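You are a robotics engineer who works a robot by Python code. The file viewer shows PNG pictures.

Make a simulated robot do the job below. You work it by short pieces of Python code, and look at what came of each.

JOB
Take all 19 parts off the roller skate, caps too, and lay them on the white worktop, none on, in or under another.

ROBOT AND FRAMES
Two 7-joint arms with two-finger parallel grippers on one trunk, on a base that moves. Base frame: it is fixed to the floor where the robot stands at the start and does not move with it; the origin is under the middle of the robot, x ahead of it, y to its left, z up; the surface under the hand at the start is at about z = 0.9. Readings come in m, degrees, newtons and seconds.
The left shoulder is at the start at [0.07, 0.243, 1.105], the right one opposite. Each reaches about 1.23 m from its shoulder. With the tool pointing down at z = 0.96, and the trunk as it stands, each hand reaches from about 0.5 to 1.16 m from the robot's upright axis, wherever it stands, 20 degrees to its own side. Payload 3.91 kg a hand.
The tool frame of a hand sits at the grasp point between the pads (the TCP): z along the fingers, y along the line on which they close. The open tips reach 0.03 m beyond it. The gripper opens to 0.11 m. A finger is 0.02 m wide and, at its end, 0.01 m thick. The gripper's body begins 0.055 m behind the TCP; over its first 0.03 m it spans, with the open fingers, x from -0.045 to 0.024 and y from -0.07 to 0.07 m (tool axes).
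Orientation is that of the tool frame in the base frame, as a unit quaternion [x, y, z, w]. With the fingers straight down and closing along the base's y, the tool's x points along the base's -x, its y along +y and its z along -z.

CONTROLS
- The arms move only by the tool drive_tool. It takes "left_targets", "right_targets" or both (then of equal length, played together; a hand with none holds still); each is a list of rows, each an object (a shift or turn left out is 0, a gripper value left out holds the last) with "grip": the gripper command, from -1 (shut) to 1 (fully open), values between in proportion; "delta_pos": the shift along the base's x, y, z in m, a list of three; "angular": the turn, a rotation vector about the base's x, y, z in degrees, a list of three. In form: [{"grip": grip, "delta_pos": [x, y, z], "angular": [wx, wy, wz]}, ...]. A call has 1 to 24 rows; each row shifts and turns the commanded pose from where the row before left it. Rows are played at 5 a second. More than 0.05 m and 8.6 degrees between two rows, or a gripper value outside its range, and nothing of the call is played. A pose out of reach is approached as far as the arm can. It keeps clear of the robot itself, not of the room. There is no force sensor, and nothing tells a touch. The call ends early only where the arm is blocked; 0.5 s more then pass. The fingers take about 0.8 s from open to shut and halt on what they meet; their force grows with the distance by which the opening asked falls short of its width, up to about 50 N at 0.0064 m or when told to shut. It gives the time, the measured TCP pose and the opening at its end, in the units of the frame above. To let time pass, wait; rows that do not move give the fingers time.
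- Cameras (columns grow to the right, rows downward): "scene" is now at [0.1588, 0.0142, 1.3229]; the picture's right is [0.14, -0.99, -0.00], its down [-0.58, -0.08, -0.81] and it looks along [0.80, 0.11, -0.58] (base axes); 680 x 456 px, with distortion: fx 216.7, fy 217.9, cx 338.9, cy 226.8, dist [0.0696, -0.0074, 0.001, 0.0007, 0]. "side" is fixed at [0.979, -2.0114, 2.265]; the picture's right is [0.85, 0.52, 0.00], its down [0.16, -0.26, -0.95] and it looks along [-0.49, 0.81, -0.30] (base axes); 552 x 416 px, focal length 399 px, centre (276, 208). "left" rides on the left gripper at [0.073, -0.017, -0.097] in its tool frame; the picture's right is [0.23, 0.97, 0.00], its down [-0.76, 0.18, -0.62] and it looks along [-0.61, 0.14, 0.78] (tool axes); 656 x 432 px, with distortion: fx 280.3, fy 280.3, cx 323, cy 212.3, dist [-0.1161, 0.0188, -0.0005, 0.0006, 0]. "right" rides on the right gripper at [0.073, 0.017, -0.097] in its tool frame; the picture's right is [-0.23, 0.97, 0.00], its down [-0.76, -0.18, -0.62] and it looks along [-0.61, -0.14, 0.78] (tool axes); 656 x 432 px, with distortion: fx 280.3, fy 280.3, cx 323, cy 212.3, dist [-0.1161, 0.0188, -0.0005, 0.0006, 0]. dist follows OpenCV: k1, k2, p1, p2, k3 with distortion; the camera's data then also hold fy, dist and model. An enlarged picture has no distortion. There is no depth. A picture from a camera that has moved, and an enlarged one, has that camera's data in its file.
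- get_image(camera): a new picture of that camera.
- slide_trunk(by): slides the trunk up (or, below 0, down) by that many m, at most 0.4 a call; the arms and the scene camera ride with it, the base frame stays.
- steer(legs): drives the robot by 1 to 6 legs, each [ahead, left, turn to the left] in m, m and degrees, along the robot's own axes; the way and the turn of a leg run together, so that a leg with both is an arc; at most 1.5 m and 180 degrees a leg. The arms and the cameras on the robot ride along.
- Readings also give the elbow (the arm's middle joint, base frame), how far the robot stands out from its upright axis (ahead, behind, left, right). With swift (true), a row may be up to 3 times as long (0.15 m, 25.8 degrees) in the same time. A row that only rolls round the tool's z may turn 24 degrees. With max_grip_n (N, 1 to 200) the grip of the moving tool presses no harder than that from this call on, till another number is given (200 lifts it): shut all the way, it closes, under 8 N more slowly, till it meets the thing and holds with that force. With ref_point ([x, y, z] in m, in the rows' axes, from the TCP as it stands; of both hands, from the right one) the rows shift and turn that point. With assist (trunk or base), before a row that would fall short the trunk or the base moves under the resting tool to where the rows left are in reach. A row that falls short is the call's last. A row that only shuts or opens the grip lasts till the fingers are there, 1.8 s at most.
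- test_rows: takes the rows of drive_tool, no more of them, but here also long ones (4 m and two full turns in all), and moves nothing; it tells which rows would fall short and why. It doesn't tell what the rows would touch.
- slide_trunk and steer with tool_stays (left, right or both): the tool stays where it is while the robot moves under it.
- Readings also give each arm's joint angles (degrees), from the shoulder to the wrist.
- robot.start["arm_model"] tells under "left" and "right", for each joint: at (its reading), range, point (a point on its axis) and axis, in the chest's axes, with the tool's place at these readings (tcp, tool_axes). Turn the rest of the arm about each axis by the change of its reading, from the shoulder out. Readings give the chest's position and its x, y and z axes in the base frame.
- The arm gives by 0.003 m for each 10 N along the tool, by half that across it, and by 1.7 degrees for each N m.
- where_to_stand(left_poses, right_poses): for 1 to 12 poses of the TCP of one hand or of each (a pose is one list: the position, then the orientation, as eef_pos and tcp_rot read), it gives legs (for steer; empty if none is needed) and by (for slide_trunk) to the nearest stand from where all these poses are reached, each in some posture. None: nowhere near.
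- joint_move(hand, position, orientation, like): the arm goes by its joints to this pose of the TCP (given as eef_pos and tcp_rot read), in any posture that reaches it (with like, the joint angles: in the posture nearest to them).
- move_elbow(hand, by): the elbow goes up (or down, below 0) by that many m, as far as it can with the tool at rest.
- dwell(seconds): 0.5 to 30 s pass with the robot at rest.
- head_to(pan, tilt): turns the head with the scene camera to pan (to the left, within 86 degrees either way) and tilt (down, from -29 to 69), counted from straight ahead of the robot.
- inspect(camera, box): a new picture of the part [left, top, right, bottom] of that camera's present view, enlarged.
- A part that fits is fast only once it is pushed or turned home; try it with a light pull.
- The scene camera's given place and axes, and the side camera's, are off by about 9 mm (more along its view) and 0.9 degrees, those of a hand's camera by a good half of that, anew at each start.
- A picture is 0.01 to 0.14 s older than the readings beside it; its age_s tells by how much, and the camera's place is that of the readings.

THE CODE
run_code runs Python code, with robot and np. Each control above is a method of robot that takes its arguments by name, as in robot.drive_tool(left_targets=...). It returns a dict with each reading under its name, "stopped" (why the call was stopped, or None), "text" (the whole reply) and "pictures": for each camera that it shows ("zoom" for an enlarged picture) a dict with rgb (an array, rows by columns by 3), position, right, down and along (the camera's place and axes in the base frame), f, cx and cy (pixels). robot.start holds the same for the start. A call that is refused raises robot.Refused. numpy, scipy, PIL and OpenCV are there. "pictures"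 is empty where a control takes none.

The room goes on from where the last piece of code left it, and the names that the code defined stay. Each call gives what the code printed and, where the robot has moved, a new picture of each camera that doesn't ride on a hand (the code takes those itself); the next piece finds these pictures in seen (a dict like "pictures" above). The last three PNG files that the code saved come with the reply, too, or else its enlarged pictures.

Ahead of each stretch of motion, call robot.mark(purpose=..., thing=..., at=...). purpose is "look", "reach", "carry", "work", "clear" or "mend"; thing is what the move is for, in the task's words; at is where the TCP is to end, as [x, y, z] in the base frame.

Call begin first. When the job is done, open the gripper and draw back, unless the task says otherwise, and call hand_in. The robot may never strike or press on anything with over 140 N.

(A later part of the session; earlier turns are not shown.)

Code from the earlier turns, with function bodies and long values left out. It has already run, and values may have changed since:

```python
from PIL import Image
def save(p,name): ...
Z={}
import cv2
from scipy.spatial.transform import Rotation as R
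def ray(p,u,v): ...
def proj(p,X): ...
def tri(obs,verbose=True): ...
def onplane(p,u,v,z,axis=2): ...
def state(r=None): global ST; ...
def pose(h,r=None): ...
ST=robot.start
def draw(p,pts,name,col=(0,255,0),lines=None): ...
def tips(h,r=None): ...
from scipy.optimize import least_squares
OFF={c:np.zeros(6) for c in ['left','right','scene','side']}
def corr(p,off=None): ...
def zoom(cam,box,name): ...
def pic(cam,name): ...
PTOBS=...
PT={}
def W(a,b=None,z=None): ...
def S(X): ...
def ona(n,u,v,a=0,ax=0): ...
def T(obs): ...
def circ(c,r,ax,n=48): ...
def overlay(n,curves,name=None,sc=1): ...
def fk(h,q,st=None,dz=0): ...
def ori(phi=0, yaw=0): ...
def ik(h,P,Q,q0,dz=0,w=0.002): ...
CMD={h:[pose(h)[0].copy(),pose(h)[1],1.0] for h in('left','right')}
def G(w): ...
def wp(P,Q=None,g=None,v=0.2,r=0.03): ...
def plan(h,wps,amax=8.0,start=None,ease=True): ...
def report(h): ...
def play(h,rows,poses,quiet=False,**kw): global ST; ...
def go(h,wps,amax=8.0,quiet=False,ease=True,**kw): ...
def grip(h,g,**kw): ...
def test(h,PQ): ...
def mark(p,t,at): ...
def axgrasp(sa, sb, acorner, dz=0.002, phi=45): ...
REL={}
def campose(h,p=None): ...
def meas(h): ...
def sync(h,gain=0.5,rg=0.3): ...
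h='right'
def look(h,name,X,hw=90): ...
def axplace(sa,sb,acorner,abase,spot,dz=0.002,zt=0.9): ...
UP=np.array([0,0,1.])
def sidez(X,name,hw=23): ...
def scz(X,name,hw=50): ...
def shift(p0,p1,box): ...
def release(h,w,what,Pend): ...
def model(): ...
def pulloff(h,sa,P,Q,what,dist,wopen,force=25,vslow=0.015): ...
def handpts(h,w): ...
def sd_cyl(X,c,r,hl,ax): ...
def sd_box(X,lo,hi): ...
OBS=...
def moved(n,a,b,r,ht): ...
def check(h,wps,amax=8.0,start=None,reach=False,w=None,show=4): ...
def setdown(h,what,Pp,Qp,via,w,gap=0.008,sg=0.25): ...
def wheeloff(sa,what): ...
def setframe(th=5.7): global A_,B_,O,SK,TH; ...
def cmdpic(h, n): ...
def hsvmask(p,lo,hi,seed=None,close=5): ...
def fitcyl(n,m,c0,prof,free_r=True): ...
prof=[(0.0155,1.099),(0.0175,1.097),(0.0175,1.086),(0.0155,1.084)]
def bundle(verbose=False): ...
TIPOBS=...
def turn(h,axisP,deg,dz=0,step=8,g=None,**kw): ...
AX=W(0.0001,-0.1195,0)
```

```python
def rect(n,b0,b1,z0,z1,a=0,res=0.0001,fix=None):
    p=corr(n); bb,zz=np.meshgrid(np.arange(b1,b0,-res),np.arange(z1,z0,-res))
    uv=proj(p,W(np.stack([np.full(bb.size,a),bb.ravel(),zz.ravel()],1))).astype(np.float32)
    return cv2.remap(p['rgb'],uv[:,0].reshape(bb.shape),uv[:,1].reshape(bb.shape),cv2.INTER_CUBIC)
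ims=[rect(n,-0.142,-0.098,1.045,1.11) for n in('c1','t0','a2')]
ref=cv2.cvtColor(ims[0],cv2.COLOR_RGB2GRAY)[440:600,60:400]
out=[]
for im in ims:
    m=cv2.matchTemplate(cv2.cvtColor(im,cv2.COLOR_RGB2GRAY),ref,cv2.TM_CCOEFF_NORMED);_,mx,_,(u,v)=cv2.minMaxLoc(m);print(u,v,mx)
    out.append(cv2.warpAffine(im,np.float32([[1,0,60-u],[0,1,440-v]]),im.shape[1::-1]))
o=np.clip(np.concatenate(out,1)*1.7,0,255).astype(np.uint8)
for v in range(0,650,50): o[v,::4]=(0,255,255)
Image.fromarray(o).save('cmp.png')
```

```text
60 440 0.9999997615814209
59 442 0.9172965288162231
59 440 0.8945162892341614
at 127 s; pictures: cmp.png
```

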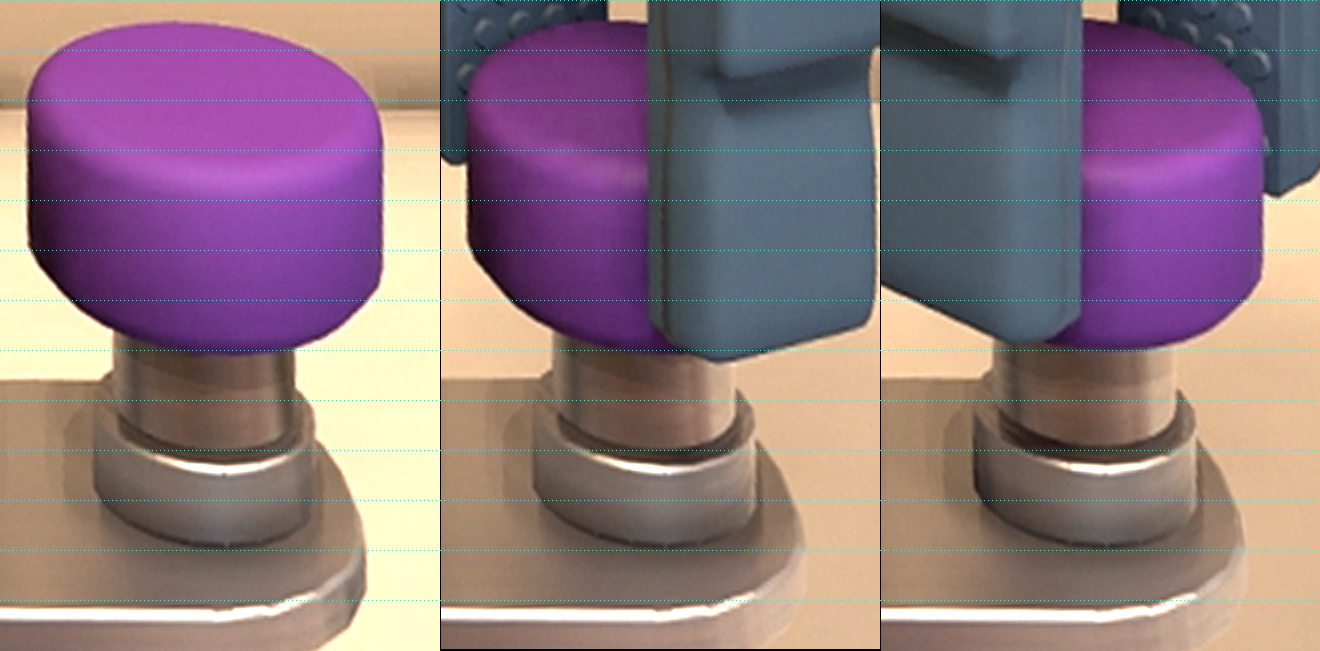

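```python
prof=[(0.016,1.0997),(0.0175,1.098),(0.0175,1.086),(0.016,1.0847)]
m=hsvmask(Z['a1'],(128,110,15),(155,255,255)); x=fitcyl('a1',m,(0,-.12),prof)
Pc,Qc=campose(h,Z['a1']); print('tcp',S(Pc),'rel tool',Qc.inv().apply(W(x[0],x[1],1.0997)-Pc))
im=Z['a1']['rgb'].copy(); cs,_=cv2.findContours(m,cv2.RETR_EXTERNAL,cv2.CHAIN_APPROX_NONE); cv2.drawContours(im,cs,-1,(255,255,0),1)
for r,z in prof: cv2.polylines(im,[np.round(proj(corr('a1'),circ([x[0],x[1],z],r+x[2],'z'))*16).astype(np.int32)],False,(0,255,255),1,cv2.LINE_AA,4)
Image.fromarray(im).save('m.png')
print(S(CMD[h][0]))
m=hsvmask(Z['a1c'],(120,60,5),(160,255,255)); fitcyl('a1c',m,(0,-.12),[(r,z-.0006) for r,z in prof])
```

```text
a1 [ 0.0006 -0.1179  0.0001] rms 1.84
tcp [-0.0012 -0.1192  1.1185] rel tool [-0.0021 -0.0003  0.0188]
[-0.0015 -0.121   1.122 ]
a1c [ 0.0003 -0.1193 -0.0002] rms 1.26
at 127 s; pictures: m.png
```

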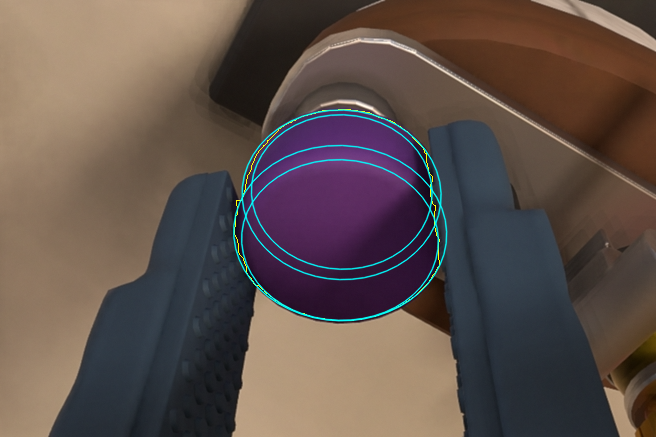

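```python
def spin(h,deg,Pend,step=20,**kw):
    P0,Q0,g0=CMD[h]; k=int(np.ceil(abs(deg)/step+1)); w=np.ones(k); w[0]=w[-1]=0.5; f=np.cumsum(w)/w.sum()
    rows=[];poses=[];pp,qq=P0,Q0
    fp=kw.pop('early',False)
    for i in range(k):
        Q=R.from_euler('z',deg*f[i],degrees=True)*Q0; P=P0+(Pend-P0)*(min(1,(i+1)/2) if fp else f[i])
        rows.append(dict(grip=g0,delta_pos=(P-pp).tolist(),angular=np.degrees((Q*qq.inv()).as_rotvec()).tolist()));poses.append([P,Q,g0]);pp,qq=P,Q
    play(h,rows,poses,**kw)
    print([l for l in ST['text'].split('\n') if 'allow' in l])
def wid(h,w,**kw): grip(h,G(w),quiet=True,**kw)
mark('work','toe stop',W(0,-.1195,1.125))
wid(h,0.043)
C=W(0.0002,-0.1195,1.1205)
spin(h,-320,C,early=True); sync(h,0,0)
grip(h,-1,max_grip_n=25)
spin(h,320,C+0.0038*UP,step=18); sync(h,0,0)
scz(W(0,-.1,1.085),'t1',35)
def cmpstop(ns):
    ims=[rect(n,-0.142,-0.098,1.045,1.11) for n in ns]
    ref=cv2.cvtColor(ims[0],cv2.COLOR_RGB2GRAY)[470:600,60:400];out=[]
    for im in ims:
        m=cv2.matchTemplate(cv2.cvtColor(im,cv2.COLOR_RGB2GRAY),ref,cv2.TM_CCOEFF_NORMED);_,mx,_,(u,v)=cv2.minMaxLoc(m)
        out.append(cv2.warpAffine(im,np.float32([[1,0,60-u],[0,1,470-v]]),im.shape[1::-1]))
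    o=np.clip(np.concatenate(out,1)*1.7,0,255).astype(np.uint8)
    for v in range(0,650,50): o[v,::4]=(0,255,255)
    Image.fromarray(o).save('cmp.png')
cmpstop(['c1','t1'])
```

```text
right t 131.5 S [-0.     -0.1196  1.1194] err mm [-0.2 -0.1 -1.1] deg [0.12 0.4  0.11] w 0.043 q [145, 23, -132, 113, -45, 64, 150] stop None
["right joints allow a turn about the tool's z of: [30.0, -340.0]"]
sync [-0.5  0.2 -0.1] [0.1  0.31 0.11]
right t 132.5 S [-0.0001 -0.119   1.1189] err mm [-0.3  0.5 -1.6] deg [-0.02 -0.16  0.11] w 0.0324 q [145, 22, -132, 113, -46, 64, 150] stop None
right t 136.8 S [ 0.0009 -0.1202  1.1206] err mm [ 0.7 -0.7 -3.7] deg [0.25 0.33 0.23] w 0.0324 q [107, 34, -86, 113, -72, 97, -151] stop None
["right joints allow a turn about the tool's z of: [360.0, -20.0]"]
sync [ 0.   0.1 -2.8] [0.17 0.27 0.2 ]
at 137 s; pictures: scene, side, t1.png, cmp.png
```

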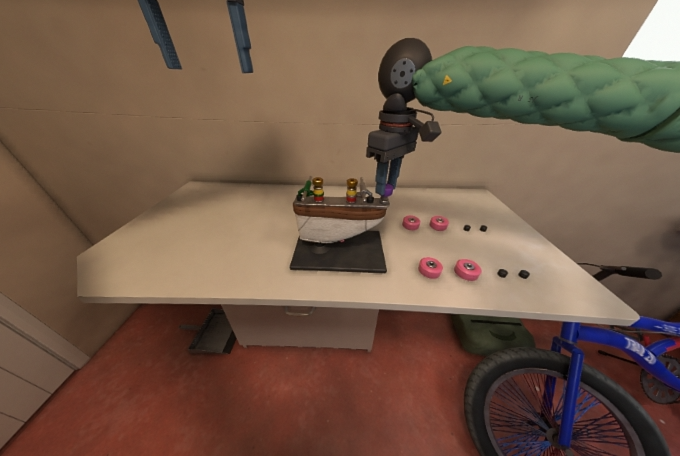

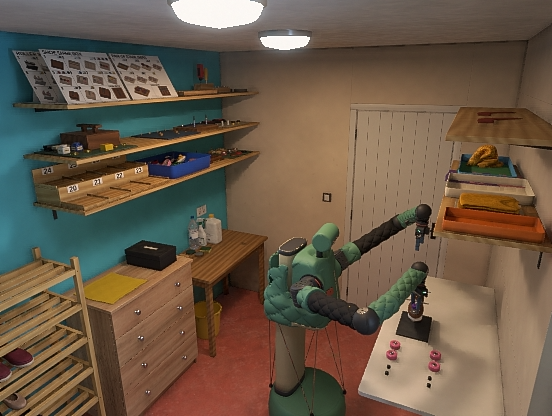

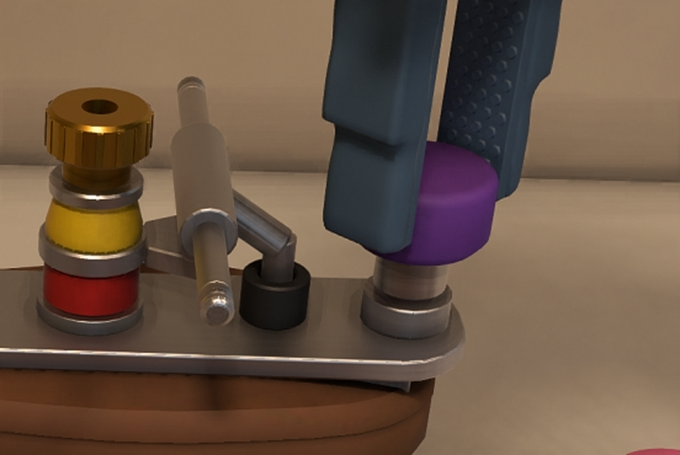

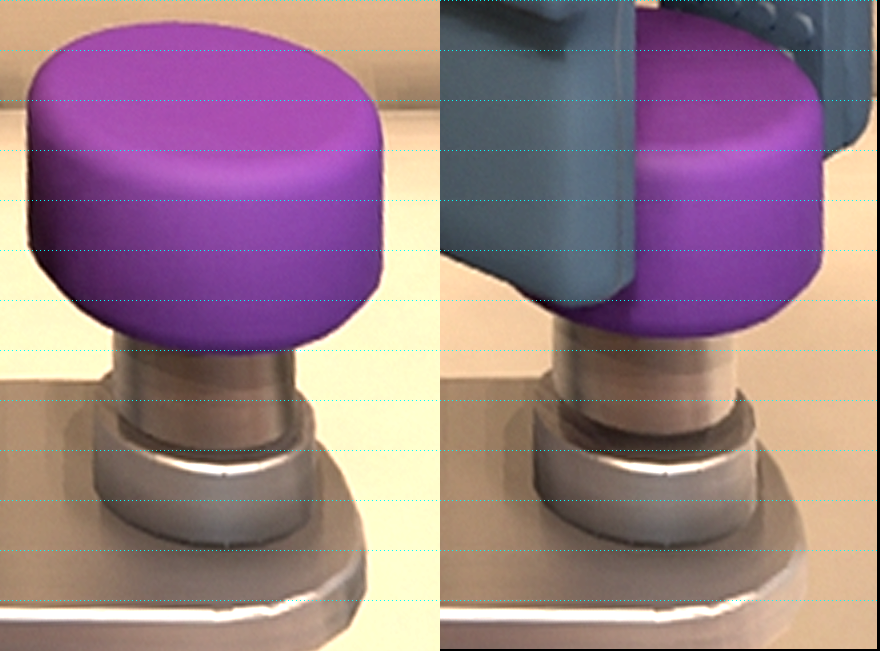

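```python
def stroke(h,C,wopen,deg=320,lift=0.0038,f=25):
    wid(h,wopen)
    spin(h,-deg,C,early=True,quiet=True)
    grip(h,-1,max_grip_n=f); z0=meas(h)[0][2]
    spin(h,deg,C+lift*UP,step=18); sync(h,0,0); print('rise',(meas(h)[0][2]-z0)*1000,'elbow',ST[h+'_elbow'])
stroke(h,W(0.0002,-0.1195,1.1215),0.043)
scz(W(0,-.1,1.085),'t2',35);cmpstop(['c1','t1','t2'])
```

```text
["right joints allow a turn about the tool's z of: [30.0, -340.0]"]
right t 142.2 S [-0.0001 -0.1194  1.1191] err mm [-0.3  0.1 -2.4] deg [-0.16  0.02  0.11] w 0.0326 q [144, 23, -130, 113, -47, 65, 151] stop None
right t 146.4 S [ 0.0011 -0.1196  1.1201] err mm [ 0.9 -0.1 -5.2] deg [ 0.15 -0.07  0.33] w 0.0325 q [107, 34, -85, 113, -72, 97, -151] stop None
["right joints allow a turn about the tool's z of: [360.0, -20.0]"]
sync [ 0.1  0.2 -4. ] [0.17 0.01 0.28]
rise 1.2019520465023081 elbow [0.5175, -0.5165, 1.242]
at 146 s; pictures: scene, side, t2.png, cmp.png
```

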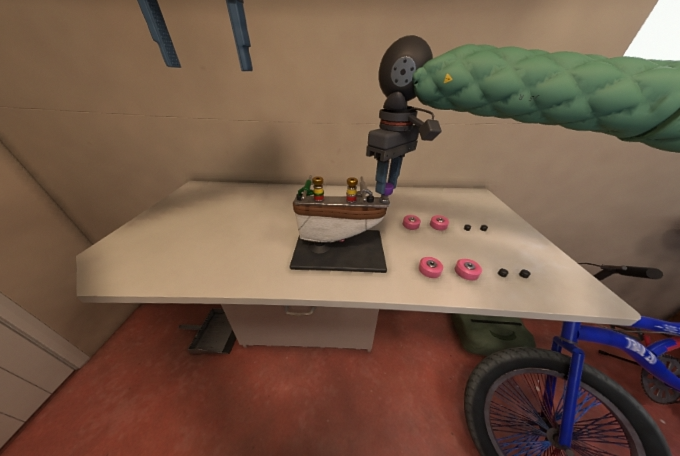

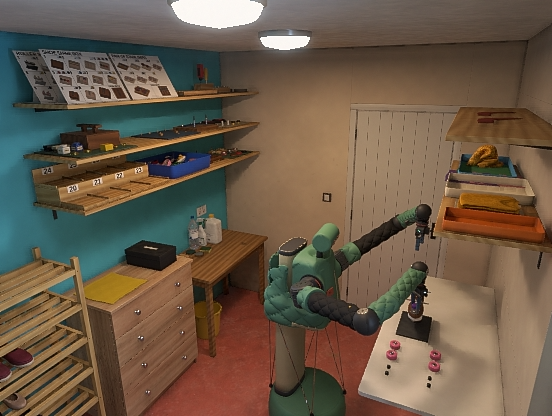

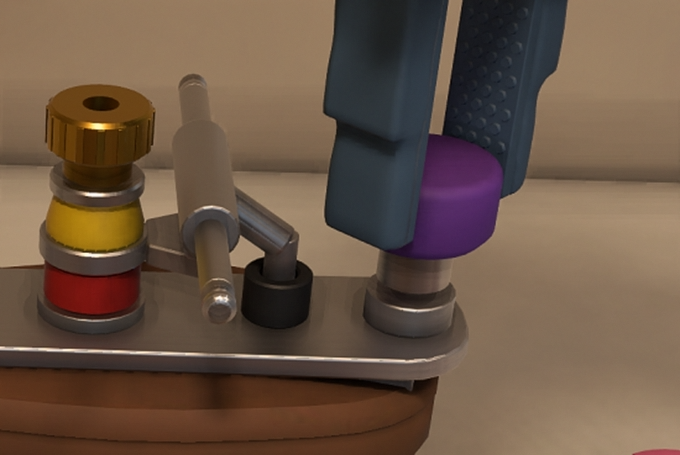

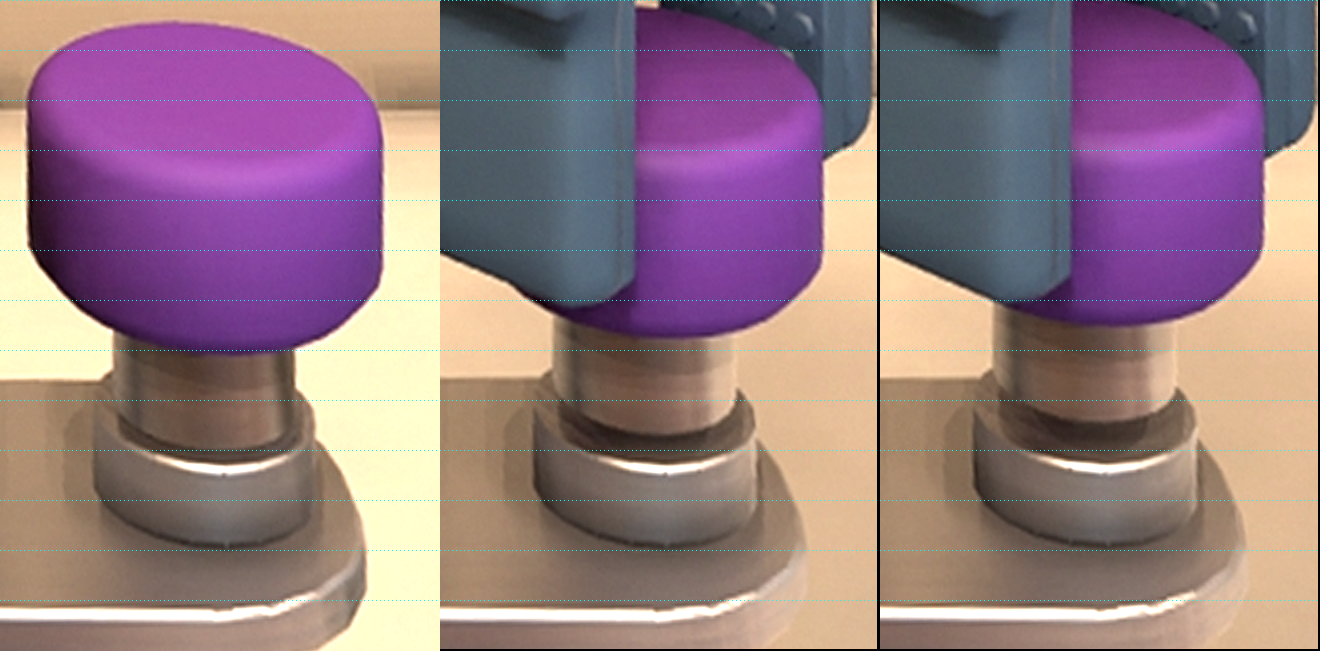

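```python
stroke(h,W(0.0002,-0.1195,1.1225),0.043,deg=330)
scz(W(0,-.1,1.085),'t3',35);cmpstop(['c1','t2','t3'])
```

```text
["right joints allow a turn about the tool's z of: [30.0, -350.0]"]
right t 152.2 S [-0.0003 -0.1187  1.1216] err mm [-0.5  0.8 -0.9] deg [ 0.03  0.16 -0.03] w 0.0329 q [145, 22, -132, 113, -45, 64, 160] stop None
right t 156.6 S [-0.0004 -0.118   1.1228] err mm [-0.6  1.5 -3.5] deg [ 0.22 -0.29  0.48] w 0.0329 q [107, 34, -85, 113, -72, 97, -151] stop None
["right joints allow a turn about the tool's z of: [360.0, -20.0]"]
sync [-0.5  1.7 -2.5] [ 0.31 -0.21  0.39]
rise 1.568790080377358 elbow [0.5172, -0.5183, 1.2425]
at 157 s; pictures: scene, side, t3.png, cmp.png
```

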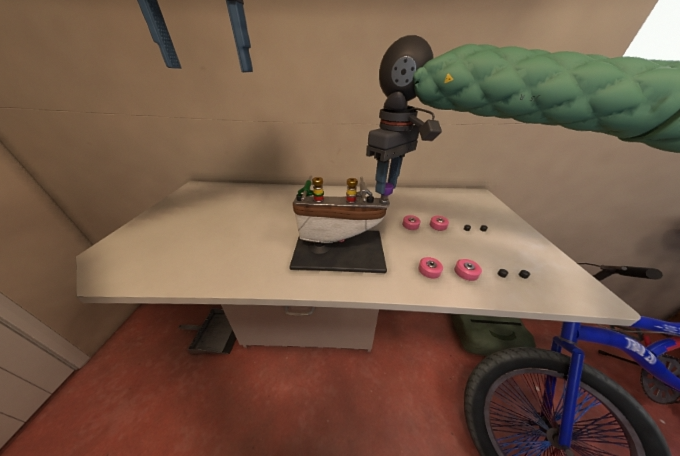

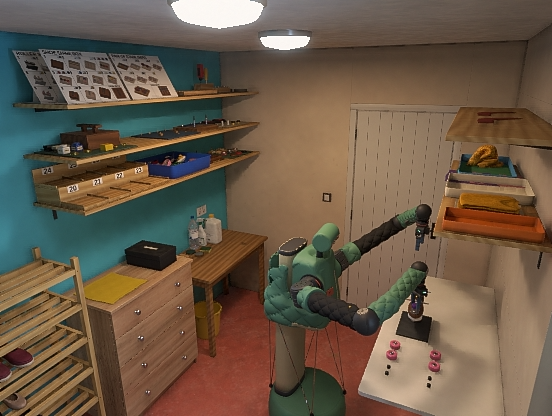

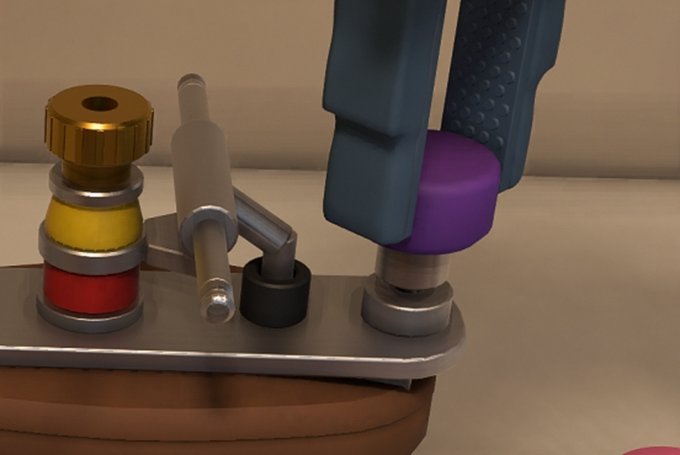

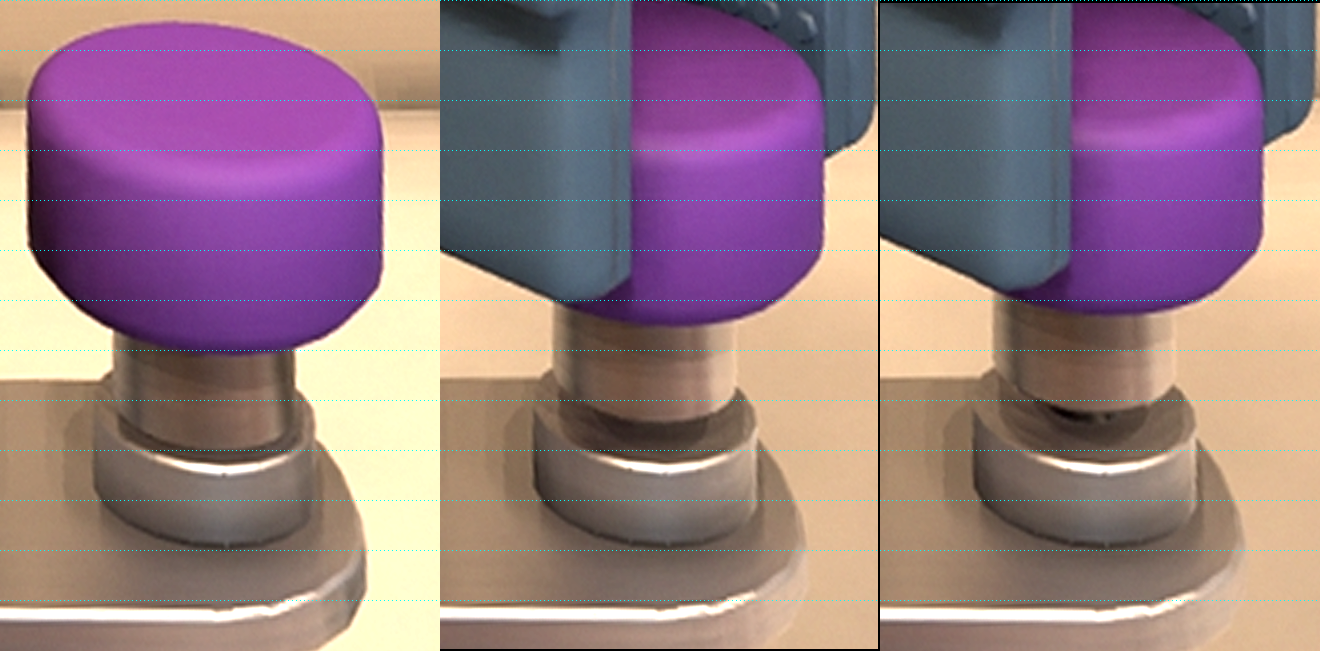

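```python
stroke(h,W(0.0002,-0.1195,1.1235),0.043,deg=335)
scz(W(0,-.1,1.085),'t4',35);cmpstop(['c1','t3','t4'])
```

```text
["right joints allow a turn about the tool's z of: [20.0, -360.0]"]
right t 162.4 S [ 0.0003 -0.1185  1.1224] err mm [ 0.1  1.  -1.1] deg [ 0.12 -0.19  0.08] w 0.0329 q [145, 22, -132, 113, -45, 64, 165] stop None
right t 166.8 S [-0.0004 -0.1193  1.1232] err mm [-0.6  0.2 -4.1] deg [0.36 0.01 0.38] w 0.0329 q [106, 34, -84, 113, -72, 98, -150] stop None
["right joints allow a turn about the tool's z of: [360.0, -20.0]"]
sync [ 0.4  0.7 -3.7] [0.32 0.02 0.27]
rise 0.9495402527950336 elbow [0.5196, -0.5173, 1.2352]
at 167 s; pictures: scene, side, t4.png, cmp.png
```

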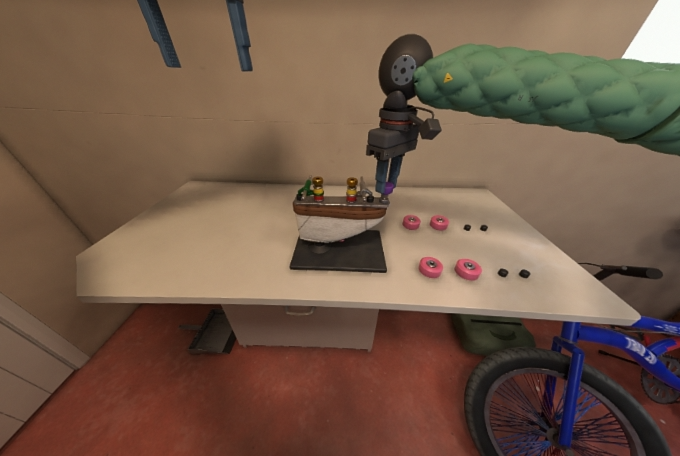

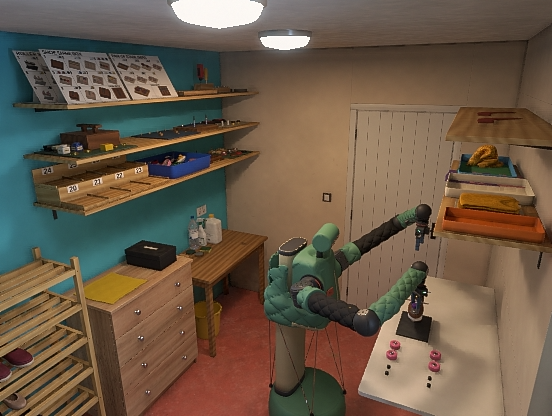

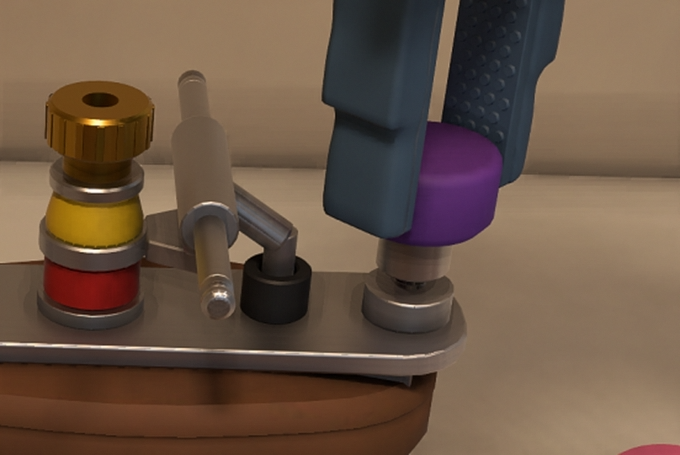

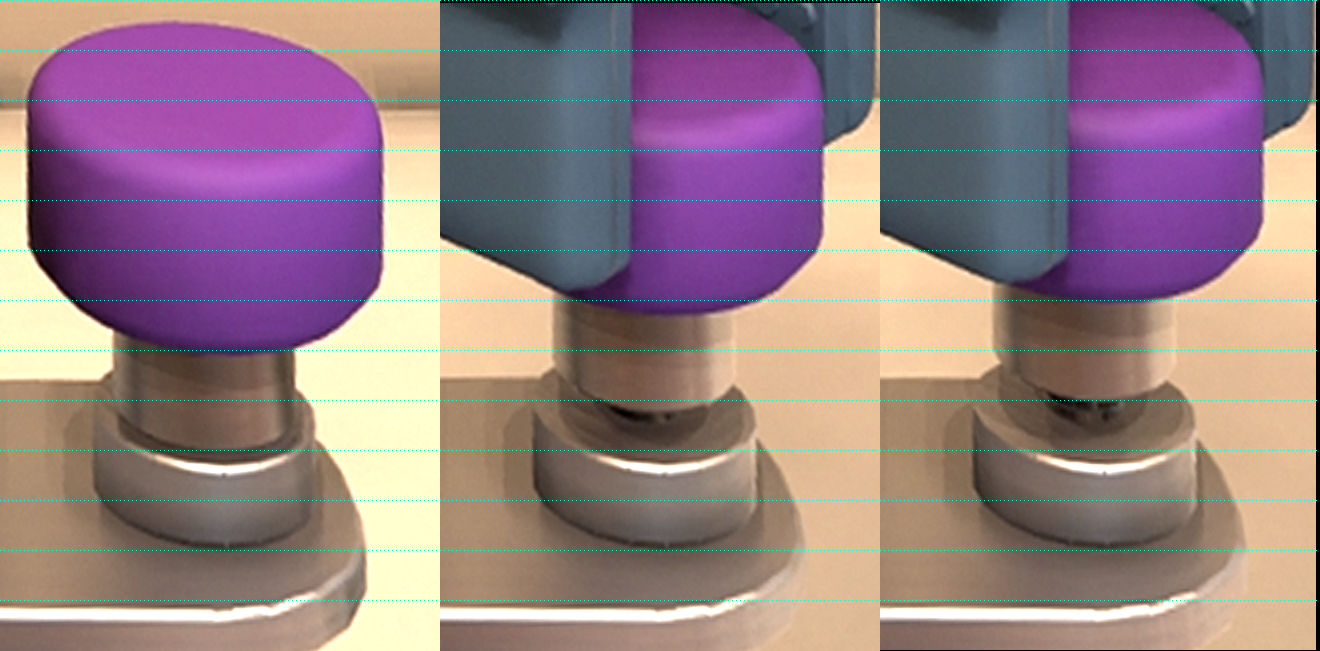

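```python
def stroke(h,C,wopen,deg=335,lift=0.0042,f=25):
    wid(h,wopen)
    spin(h,-deg,C,early=True,quiet=True,step=22)
    grip(h,-1,max_grip_n=f,quiet=True); z0=meas(h)[0][2]
    spin(h,deg,C+lift*UP,step=20); r=(meas(h)[0][2]-z0)*1000; print('rise',r,'elbow',ST[h+'_elbow']); return r
r=stroke(h,W(0.0002,-0.1195,1.1245),0.043)
scz(W(0,-.1,1.085),'t5',35);cmpstop(['c1','t4','t5'])
```

```text
["right joints allow a turn about the tool's z of: [20.0, -360.0]"]
right t 176.5 S [ 0.001  -0.119   1.1256] err mm [ 0.8  0.5 -3.1] deg [0.32 0.12 0.12] w 0.0328 q [106, 34, -84, 113, -72, 98, -150] stop None
["right joints allow a turn about the tool's z of: [360.0, -20.0]"]
rise 1.3400150437155034 elbow [0.5177, -0.5167, 1.2355]
at 176 s; pictures: scene, side, t5.png, cmp.png
```

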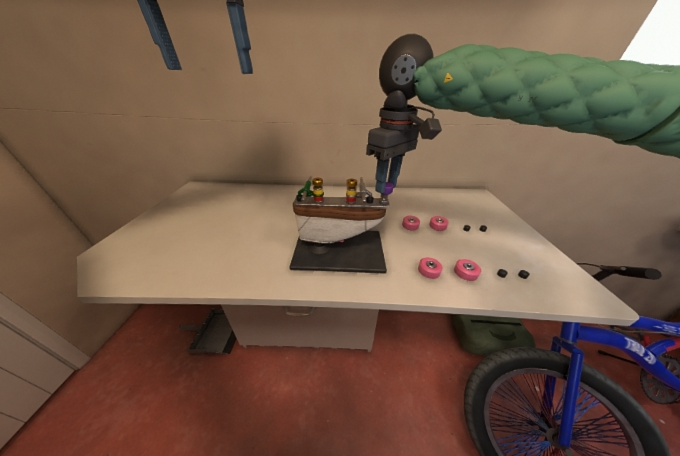

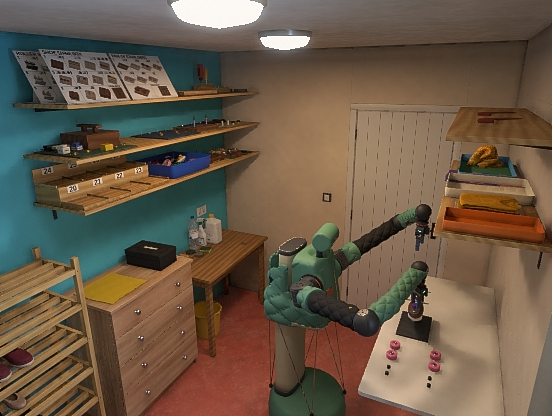

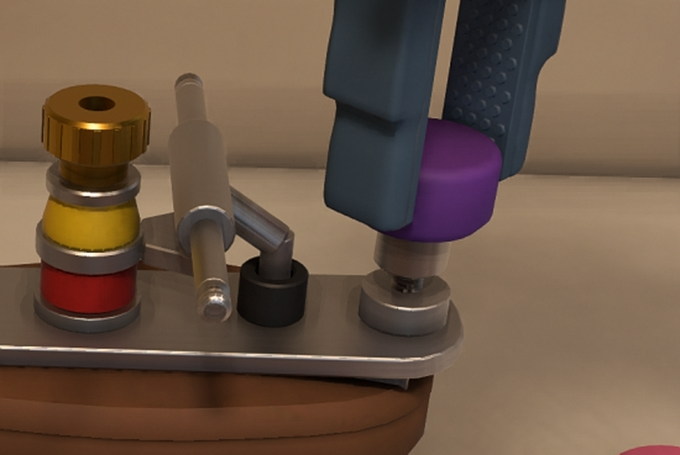

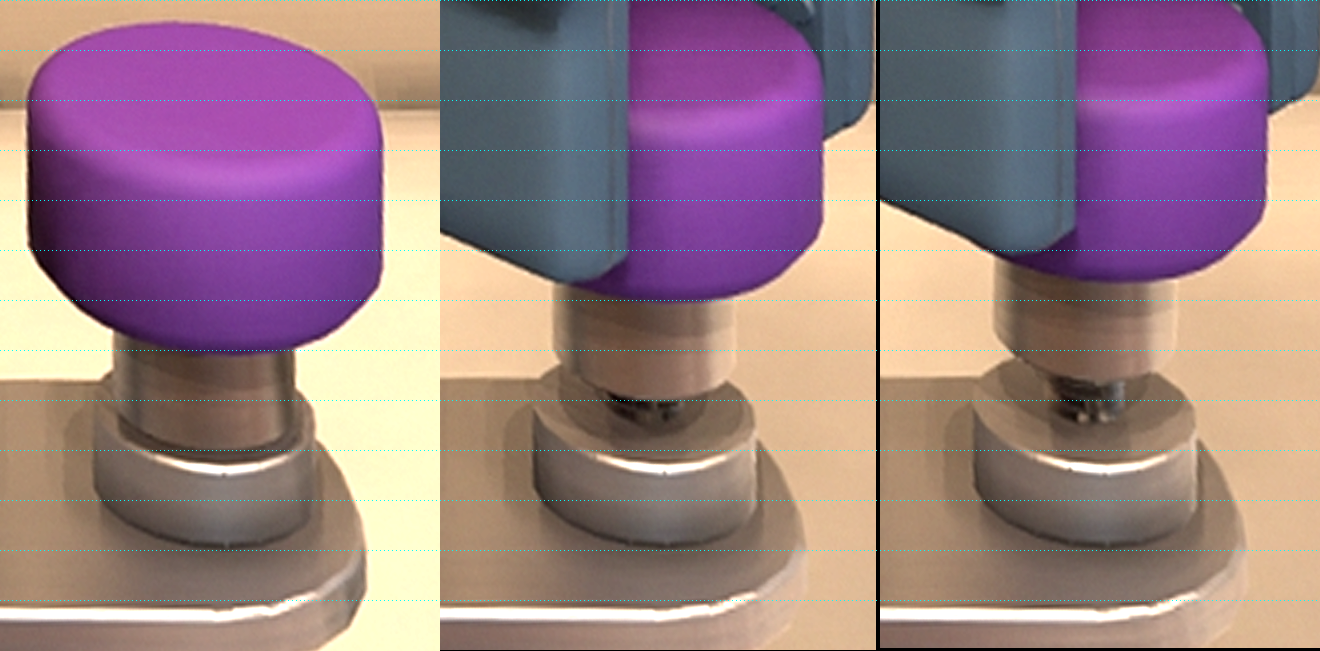

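```python
P=CMD[h][0].copy()
go(h,[wp(P+0.005*UP,v=0.015)],ease=False); sync(h,0,0)
scz(W(0,-.1,1.085),'t6',35)
```

```text
right t 177.2 S [-0.0012 -0.121   1.1317] err mm [-1.4 -1.5 -2. ] deg [ 0.11  0.04 -0.13] w 0.0328 q [106, 34, -84, 113, -72, 98, -150] stop None
sync [-1.1 -1.1 -0.9] [ 0.18  0.07 -0.15]
at 177 s; pictures: scene, side, t6.png
```

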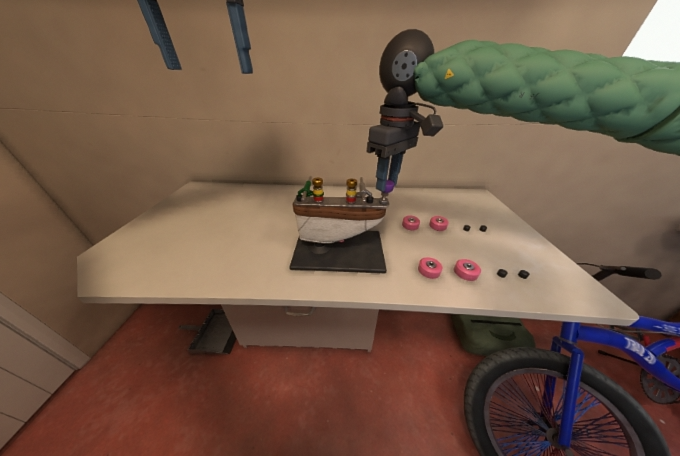

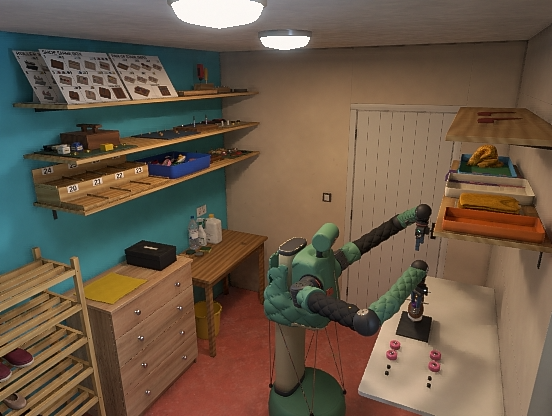

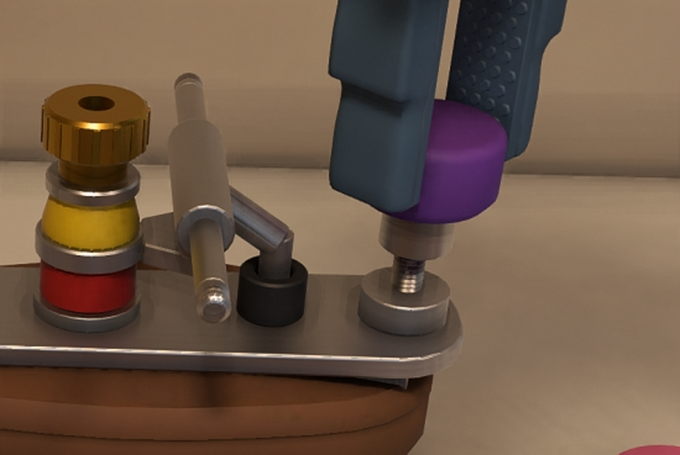

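```python
go(h,[wp(P+0.03*UP,v=0.05)]); sync(h,0,0)
scz(W(0,-.1,1.095),'t7',35)
```

```text
right t 178.4 S [-0.     -0.1195  1.1562] err mm [-0.2 -0.  -2.5] deg [ 0.   -0.   -0.13] w 0.0328 q [108, 34, -83, 111, -70, 100, -150] stop None
sync [-0.7  0.3 -1.6] [ 0.02  0.02 -0.16]
at 178 s; pictures: scene, side, t7.png
```

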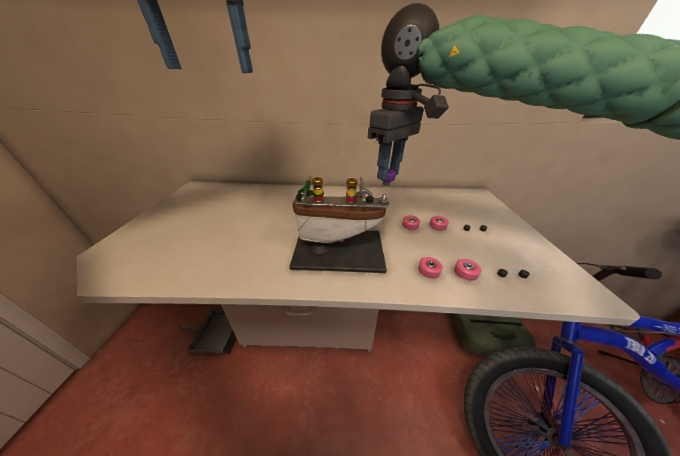

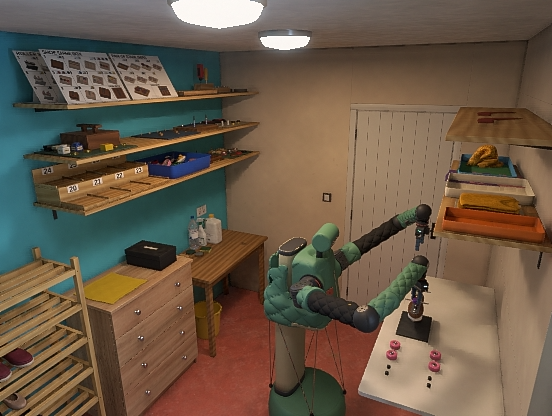

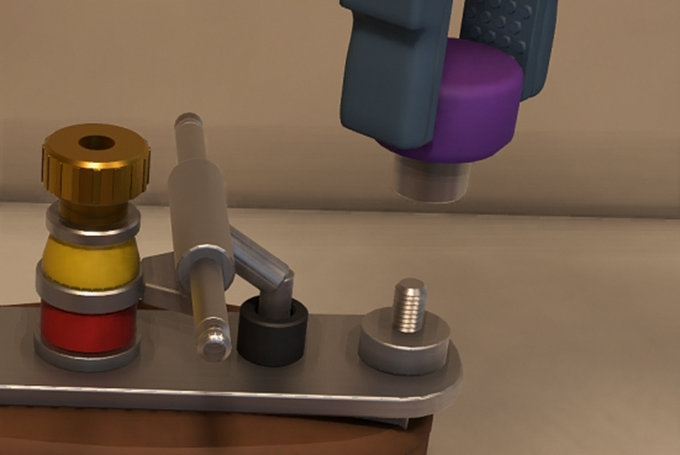

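```python
bz=ona('t7',431,202,-0.009); print(bz, S(CMD[h][0])[2]-bz[2], ona('t7',95,142))
del OBS['stop']; OBS['stud']=('c',[0,-.12,1.07],.011,.011,2)
sync(h,0.6,0)
Pp=W(0.03,-0.29,0.9+0.0507); Qp=CMD[h][1]
via=[wp(W(0.02,-0.27,1.16),v=0.22,r=0.08)]
b=check(h,via+[wp(Pp+0.05*UP,Qp,v=0.22,r=0.04),wp(Pp,v=0.08)],w=0.05,show=6)
setdown(h,'toe stop',Pp,Qp,via,0.05)
scz(W(.03,-.29,.91),'a2',35)
```

```text
[-0.009  -0.1181  1.1068] 0.05192909171425053 [ 0.     -0.0389  1.116 ]
sync [-0.7  0.3 -1.6] [ 0.02  0.02 -0.16]
12 rows [('table', (0.0207, 11)), ('axletoe', (0.035, 0)), ('armtoe', (0.0397, 0)), ('stacktoe', (0.0436, 0)), ('wheelfartoe', (0.0465, 11)), ('wheelnearheel', (0.0465, 11))]
sync [-1.   1.7 -1.8] [ 0.16  0.04 -0.14]
right t 182.6 S [ 0.0307 -0.2907  0.9504] err mm [ 0.7 -0.7  0.2] deg [ 0.17  0.06 -0.09] w 0.0323 q [94, 51, -90, 116, -86, 91, -166] stop None
sync [0.6 0.3 1.2] [ 0.18 -0.01 -0.12]
at 183 s; pictures: scene, side, a2.png
```

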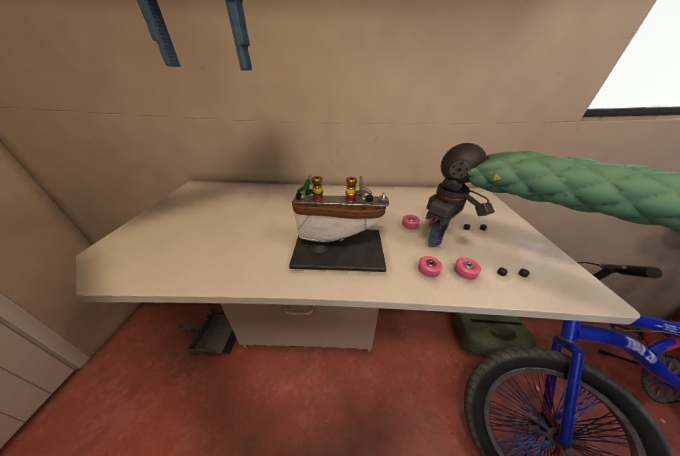

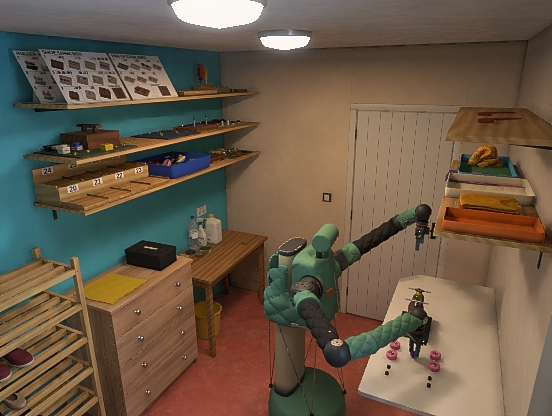

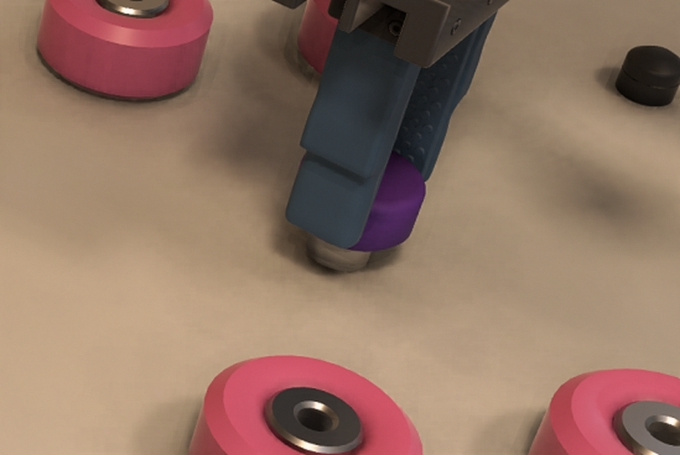

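```python
release(h,0.052,'toe stop',W(0.02,-0.33,1.12))
go(h,[wp(Pp+0.05*UP,v=0.1,r=0.03),wp(W(0.02,-0.33,1.12),ori(0,20),v=0.2)])
moved('stop',.03,-.29,.018,.033)
setframe()
h='left'
Pm,Qm=meas(h); print((Pm-CMD[h][0])@SK*1000)
CMD[h][0]=(CMD[h][0]+2*Pm)/3
P=W(0,0.04,1.137); Q=ori(0,-90); pre=P+0.025*UP
wps=[wp(W(0,0.05,1.23),ori(0,-80),G(0.042),v=0.22,r=0.06),wp(pre,Q,v=0.09)]
b=check(h,wps,reach=True)
mark('reach','heel kingpin nut',P)
go(h,wps); sync(h,0.5)
print([l for l in ST['text'].split('\n') if 'allow' in l])
look('left','d1',W(0,0.04,1.11),110);overlay('d1',[circ([0,0.04,1.116],.0127,'z'),circ([0,0.04,1.116],.0042,'z')])
```

```text
right t 185.2 S [ 0.0222 -0.3306  1.1196] err mm [ 2.2 -0.6 -0.4] deg [ 0.24 -0.09  0.32] w 0.0526 q [105, 53, -85, 112, -75, 102, -145] stop None
[-0.4883 -1.619  -0.0455]
15 rows [('stackheel', (0.0177, 14)), ('axleheel', (0.0329, 14)), ('armheel', (0.0478, 14)), ('pivotheel', (0.0612, 14))]
every row is in reach
left t 189.6 S [-0.0013  0.0393  1.1647] err mm [-1.3 -0.7  2.7] deg [-0.23  0.25 -0.27] w 0.0424 q [111, 44, -86, 116, 112, -100, -10] stop None
sync [-0.9  0.   2.3] [-0.21  0.22 -0.22]
["left joints allow a turn about the tool's z of: [160.0, -190.0]"]
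at 190 s; pictures: scene, side, d1.png, d1_o.png
```

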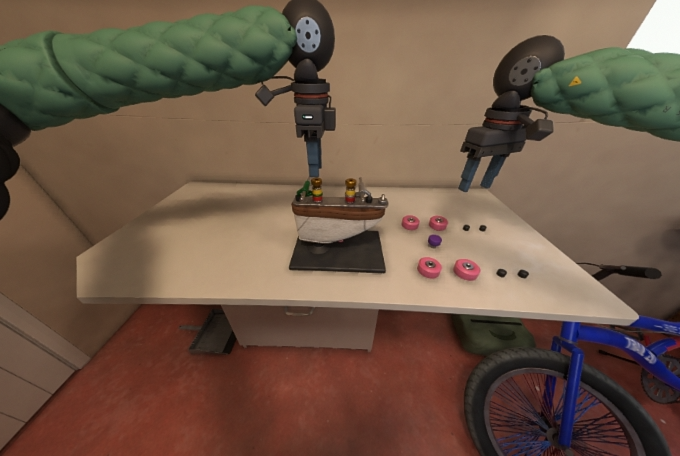

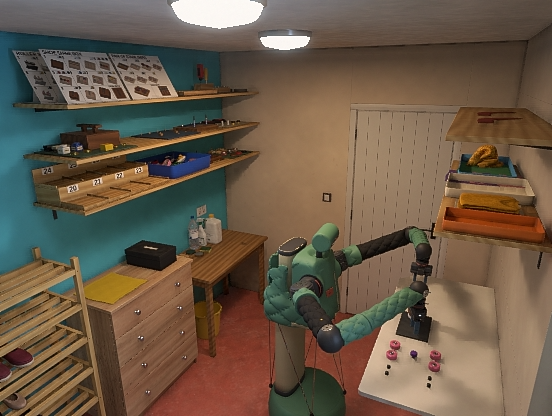

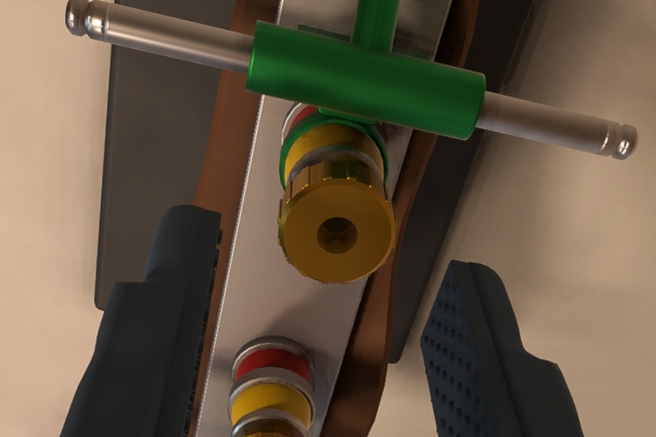

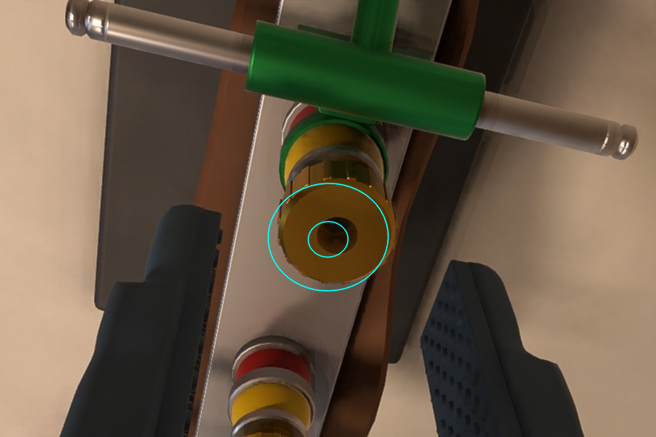

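```python
TIPOBS+=[('d1','left',1,-1,221,213),('d1','left',1,1,452,260),('d1','left',-1,1,420,341)]
PTOBS['hn'].append(('d1',337,235))
bundle()
n=cmdpic(h,'d1')
print(S(onplane(corr(n),337,235,1.116)),S(onplane(corr('d1'),337,235,1.116)))
print('axle ends',S(onplane(corr(n),66,14,1.0965)),S(onplane(corr(n),638,144,1.0965)))
```

```text
left [-3.  -0.6 -8.9] [-0.18 -0.13  0.21]
right [ 3.3 -4.3  5.6] [ 0.17  0.06 -0.18]
scene [-1.5 -1.6  8.2] [ 0.16  0.65 -0.29]
side [-0.1  1.1 -0.6] [-0.52 -0.03  0.19]
finger [0.0097 0.0008 0.0299] cost 20.91289091791936
hn [0.0004 0.0402 1.1169] [0.5 0.4 0.5]
tn [ 0.0005 -0.0398  1.1161] [0.7 0.5 0.7]
nhc [-0.0689  0.0658  1.0968] [0.8 0.6 0.7]
ntc [-0.0687 -0.0655  1.0968] [1.1 0.7 0.9]
[0.0016 0.041  1.116 ] [0.0017 0.0413 1.116 ]
axle ends [-0.0598  0.0666  1.0965] [0.0637 0.0671 1.0965]
at 190 s; pictures: none, as the robot has not moved
```

```python
CH=np.array([0.0013,0.0408])
C=W(*CH,1.137)
go(h,[wp(C,Q,G(0.036),v=0.06)]); sync(h,0,0)
grip(h,-1,max_grip_n=25); sync(h,0,0)
mark('work','heel kingpin nut',C+0.03*UP)
spin(h,40,C+0.001*UP,step=8); sync(h,0,0)
scz(W(0,.05,1.095),'n0',35); look('left','a1',W(0,0.04,1.11),110)
```

```text
left t 190.8 S [0.0015 0.0406 1.1389] err mm [ 0.2 -0.2  1.9] deg [-0.01 -0.16 -0.27] w 0.0364 q [110, 44, -86, 118, 110, -98, -10] stop None
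sync [-0.5  0.5  1.8] [-0.05 -0.09 -0.26]
left t 192.0 S [0.0019 0.04   1.1392] err mm [ 0.6 -0.8  2.2] deg [-0.33 -0.15 -0.11] w 0.0238 q [109, 44, -86, 118, 110, -98, -9] stop None
sync [ 0.8 -0.2  1.5] [-0.25 -0.13 -0.08]
left t 193.6 S [0.001  0.0392 1.1387] err mm [-0.3 -1.6  0.7] deg [-0.05 -0.1  -0.11] w 0.0238 q [113, 44, -90, 117, 111, -96, 30] stop None
["left joints allow a turn about the tool's z of: [200.0, -150.0]"]
sync [-0.5 -0.7  0.1] [-0.03 -0.08 -0.12]
at 194 s; pictures: scene, side, n0.png, a1.png
```

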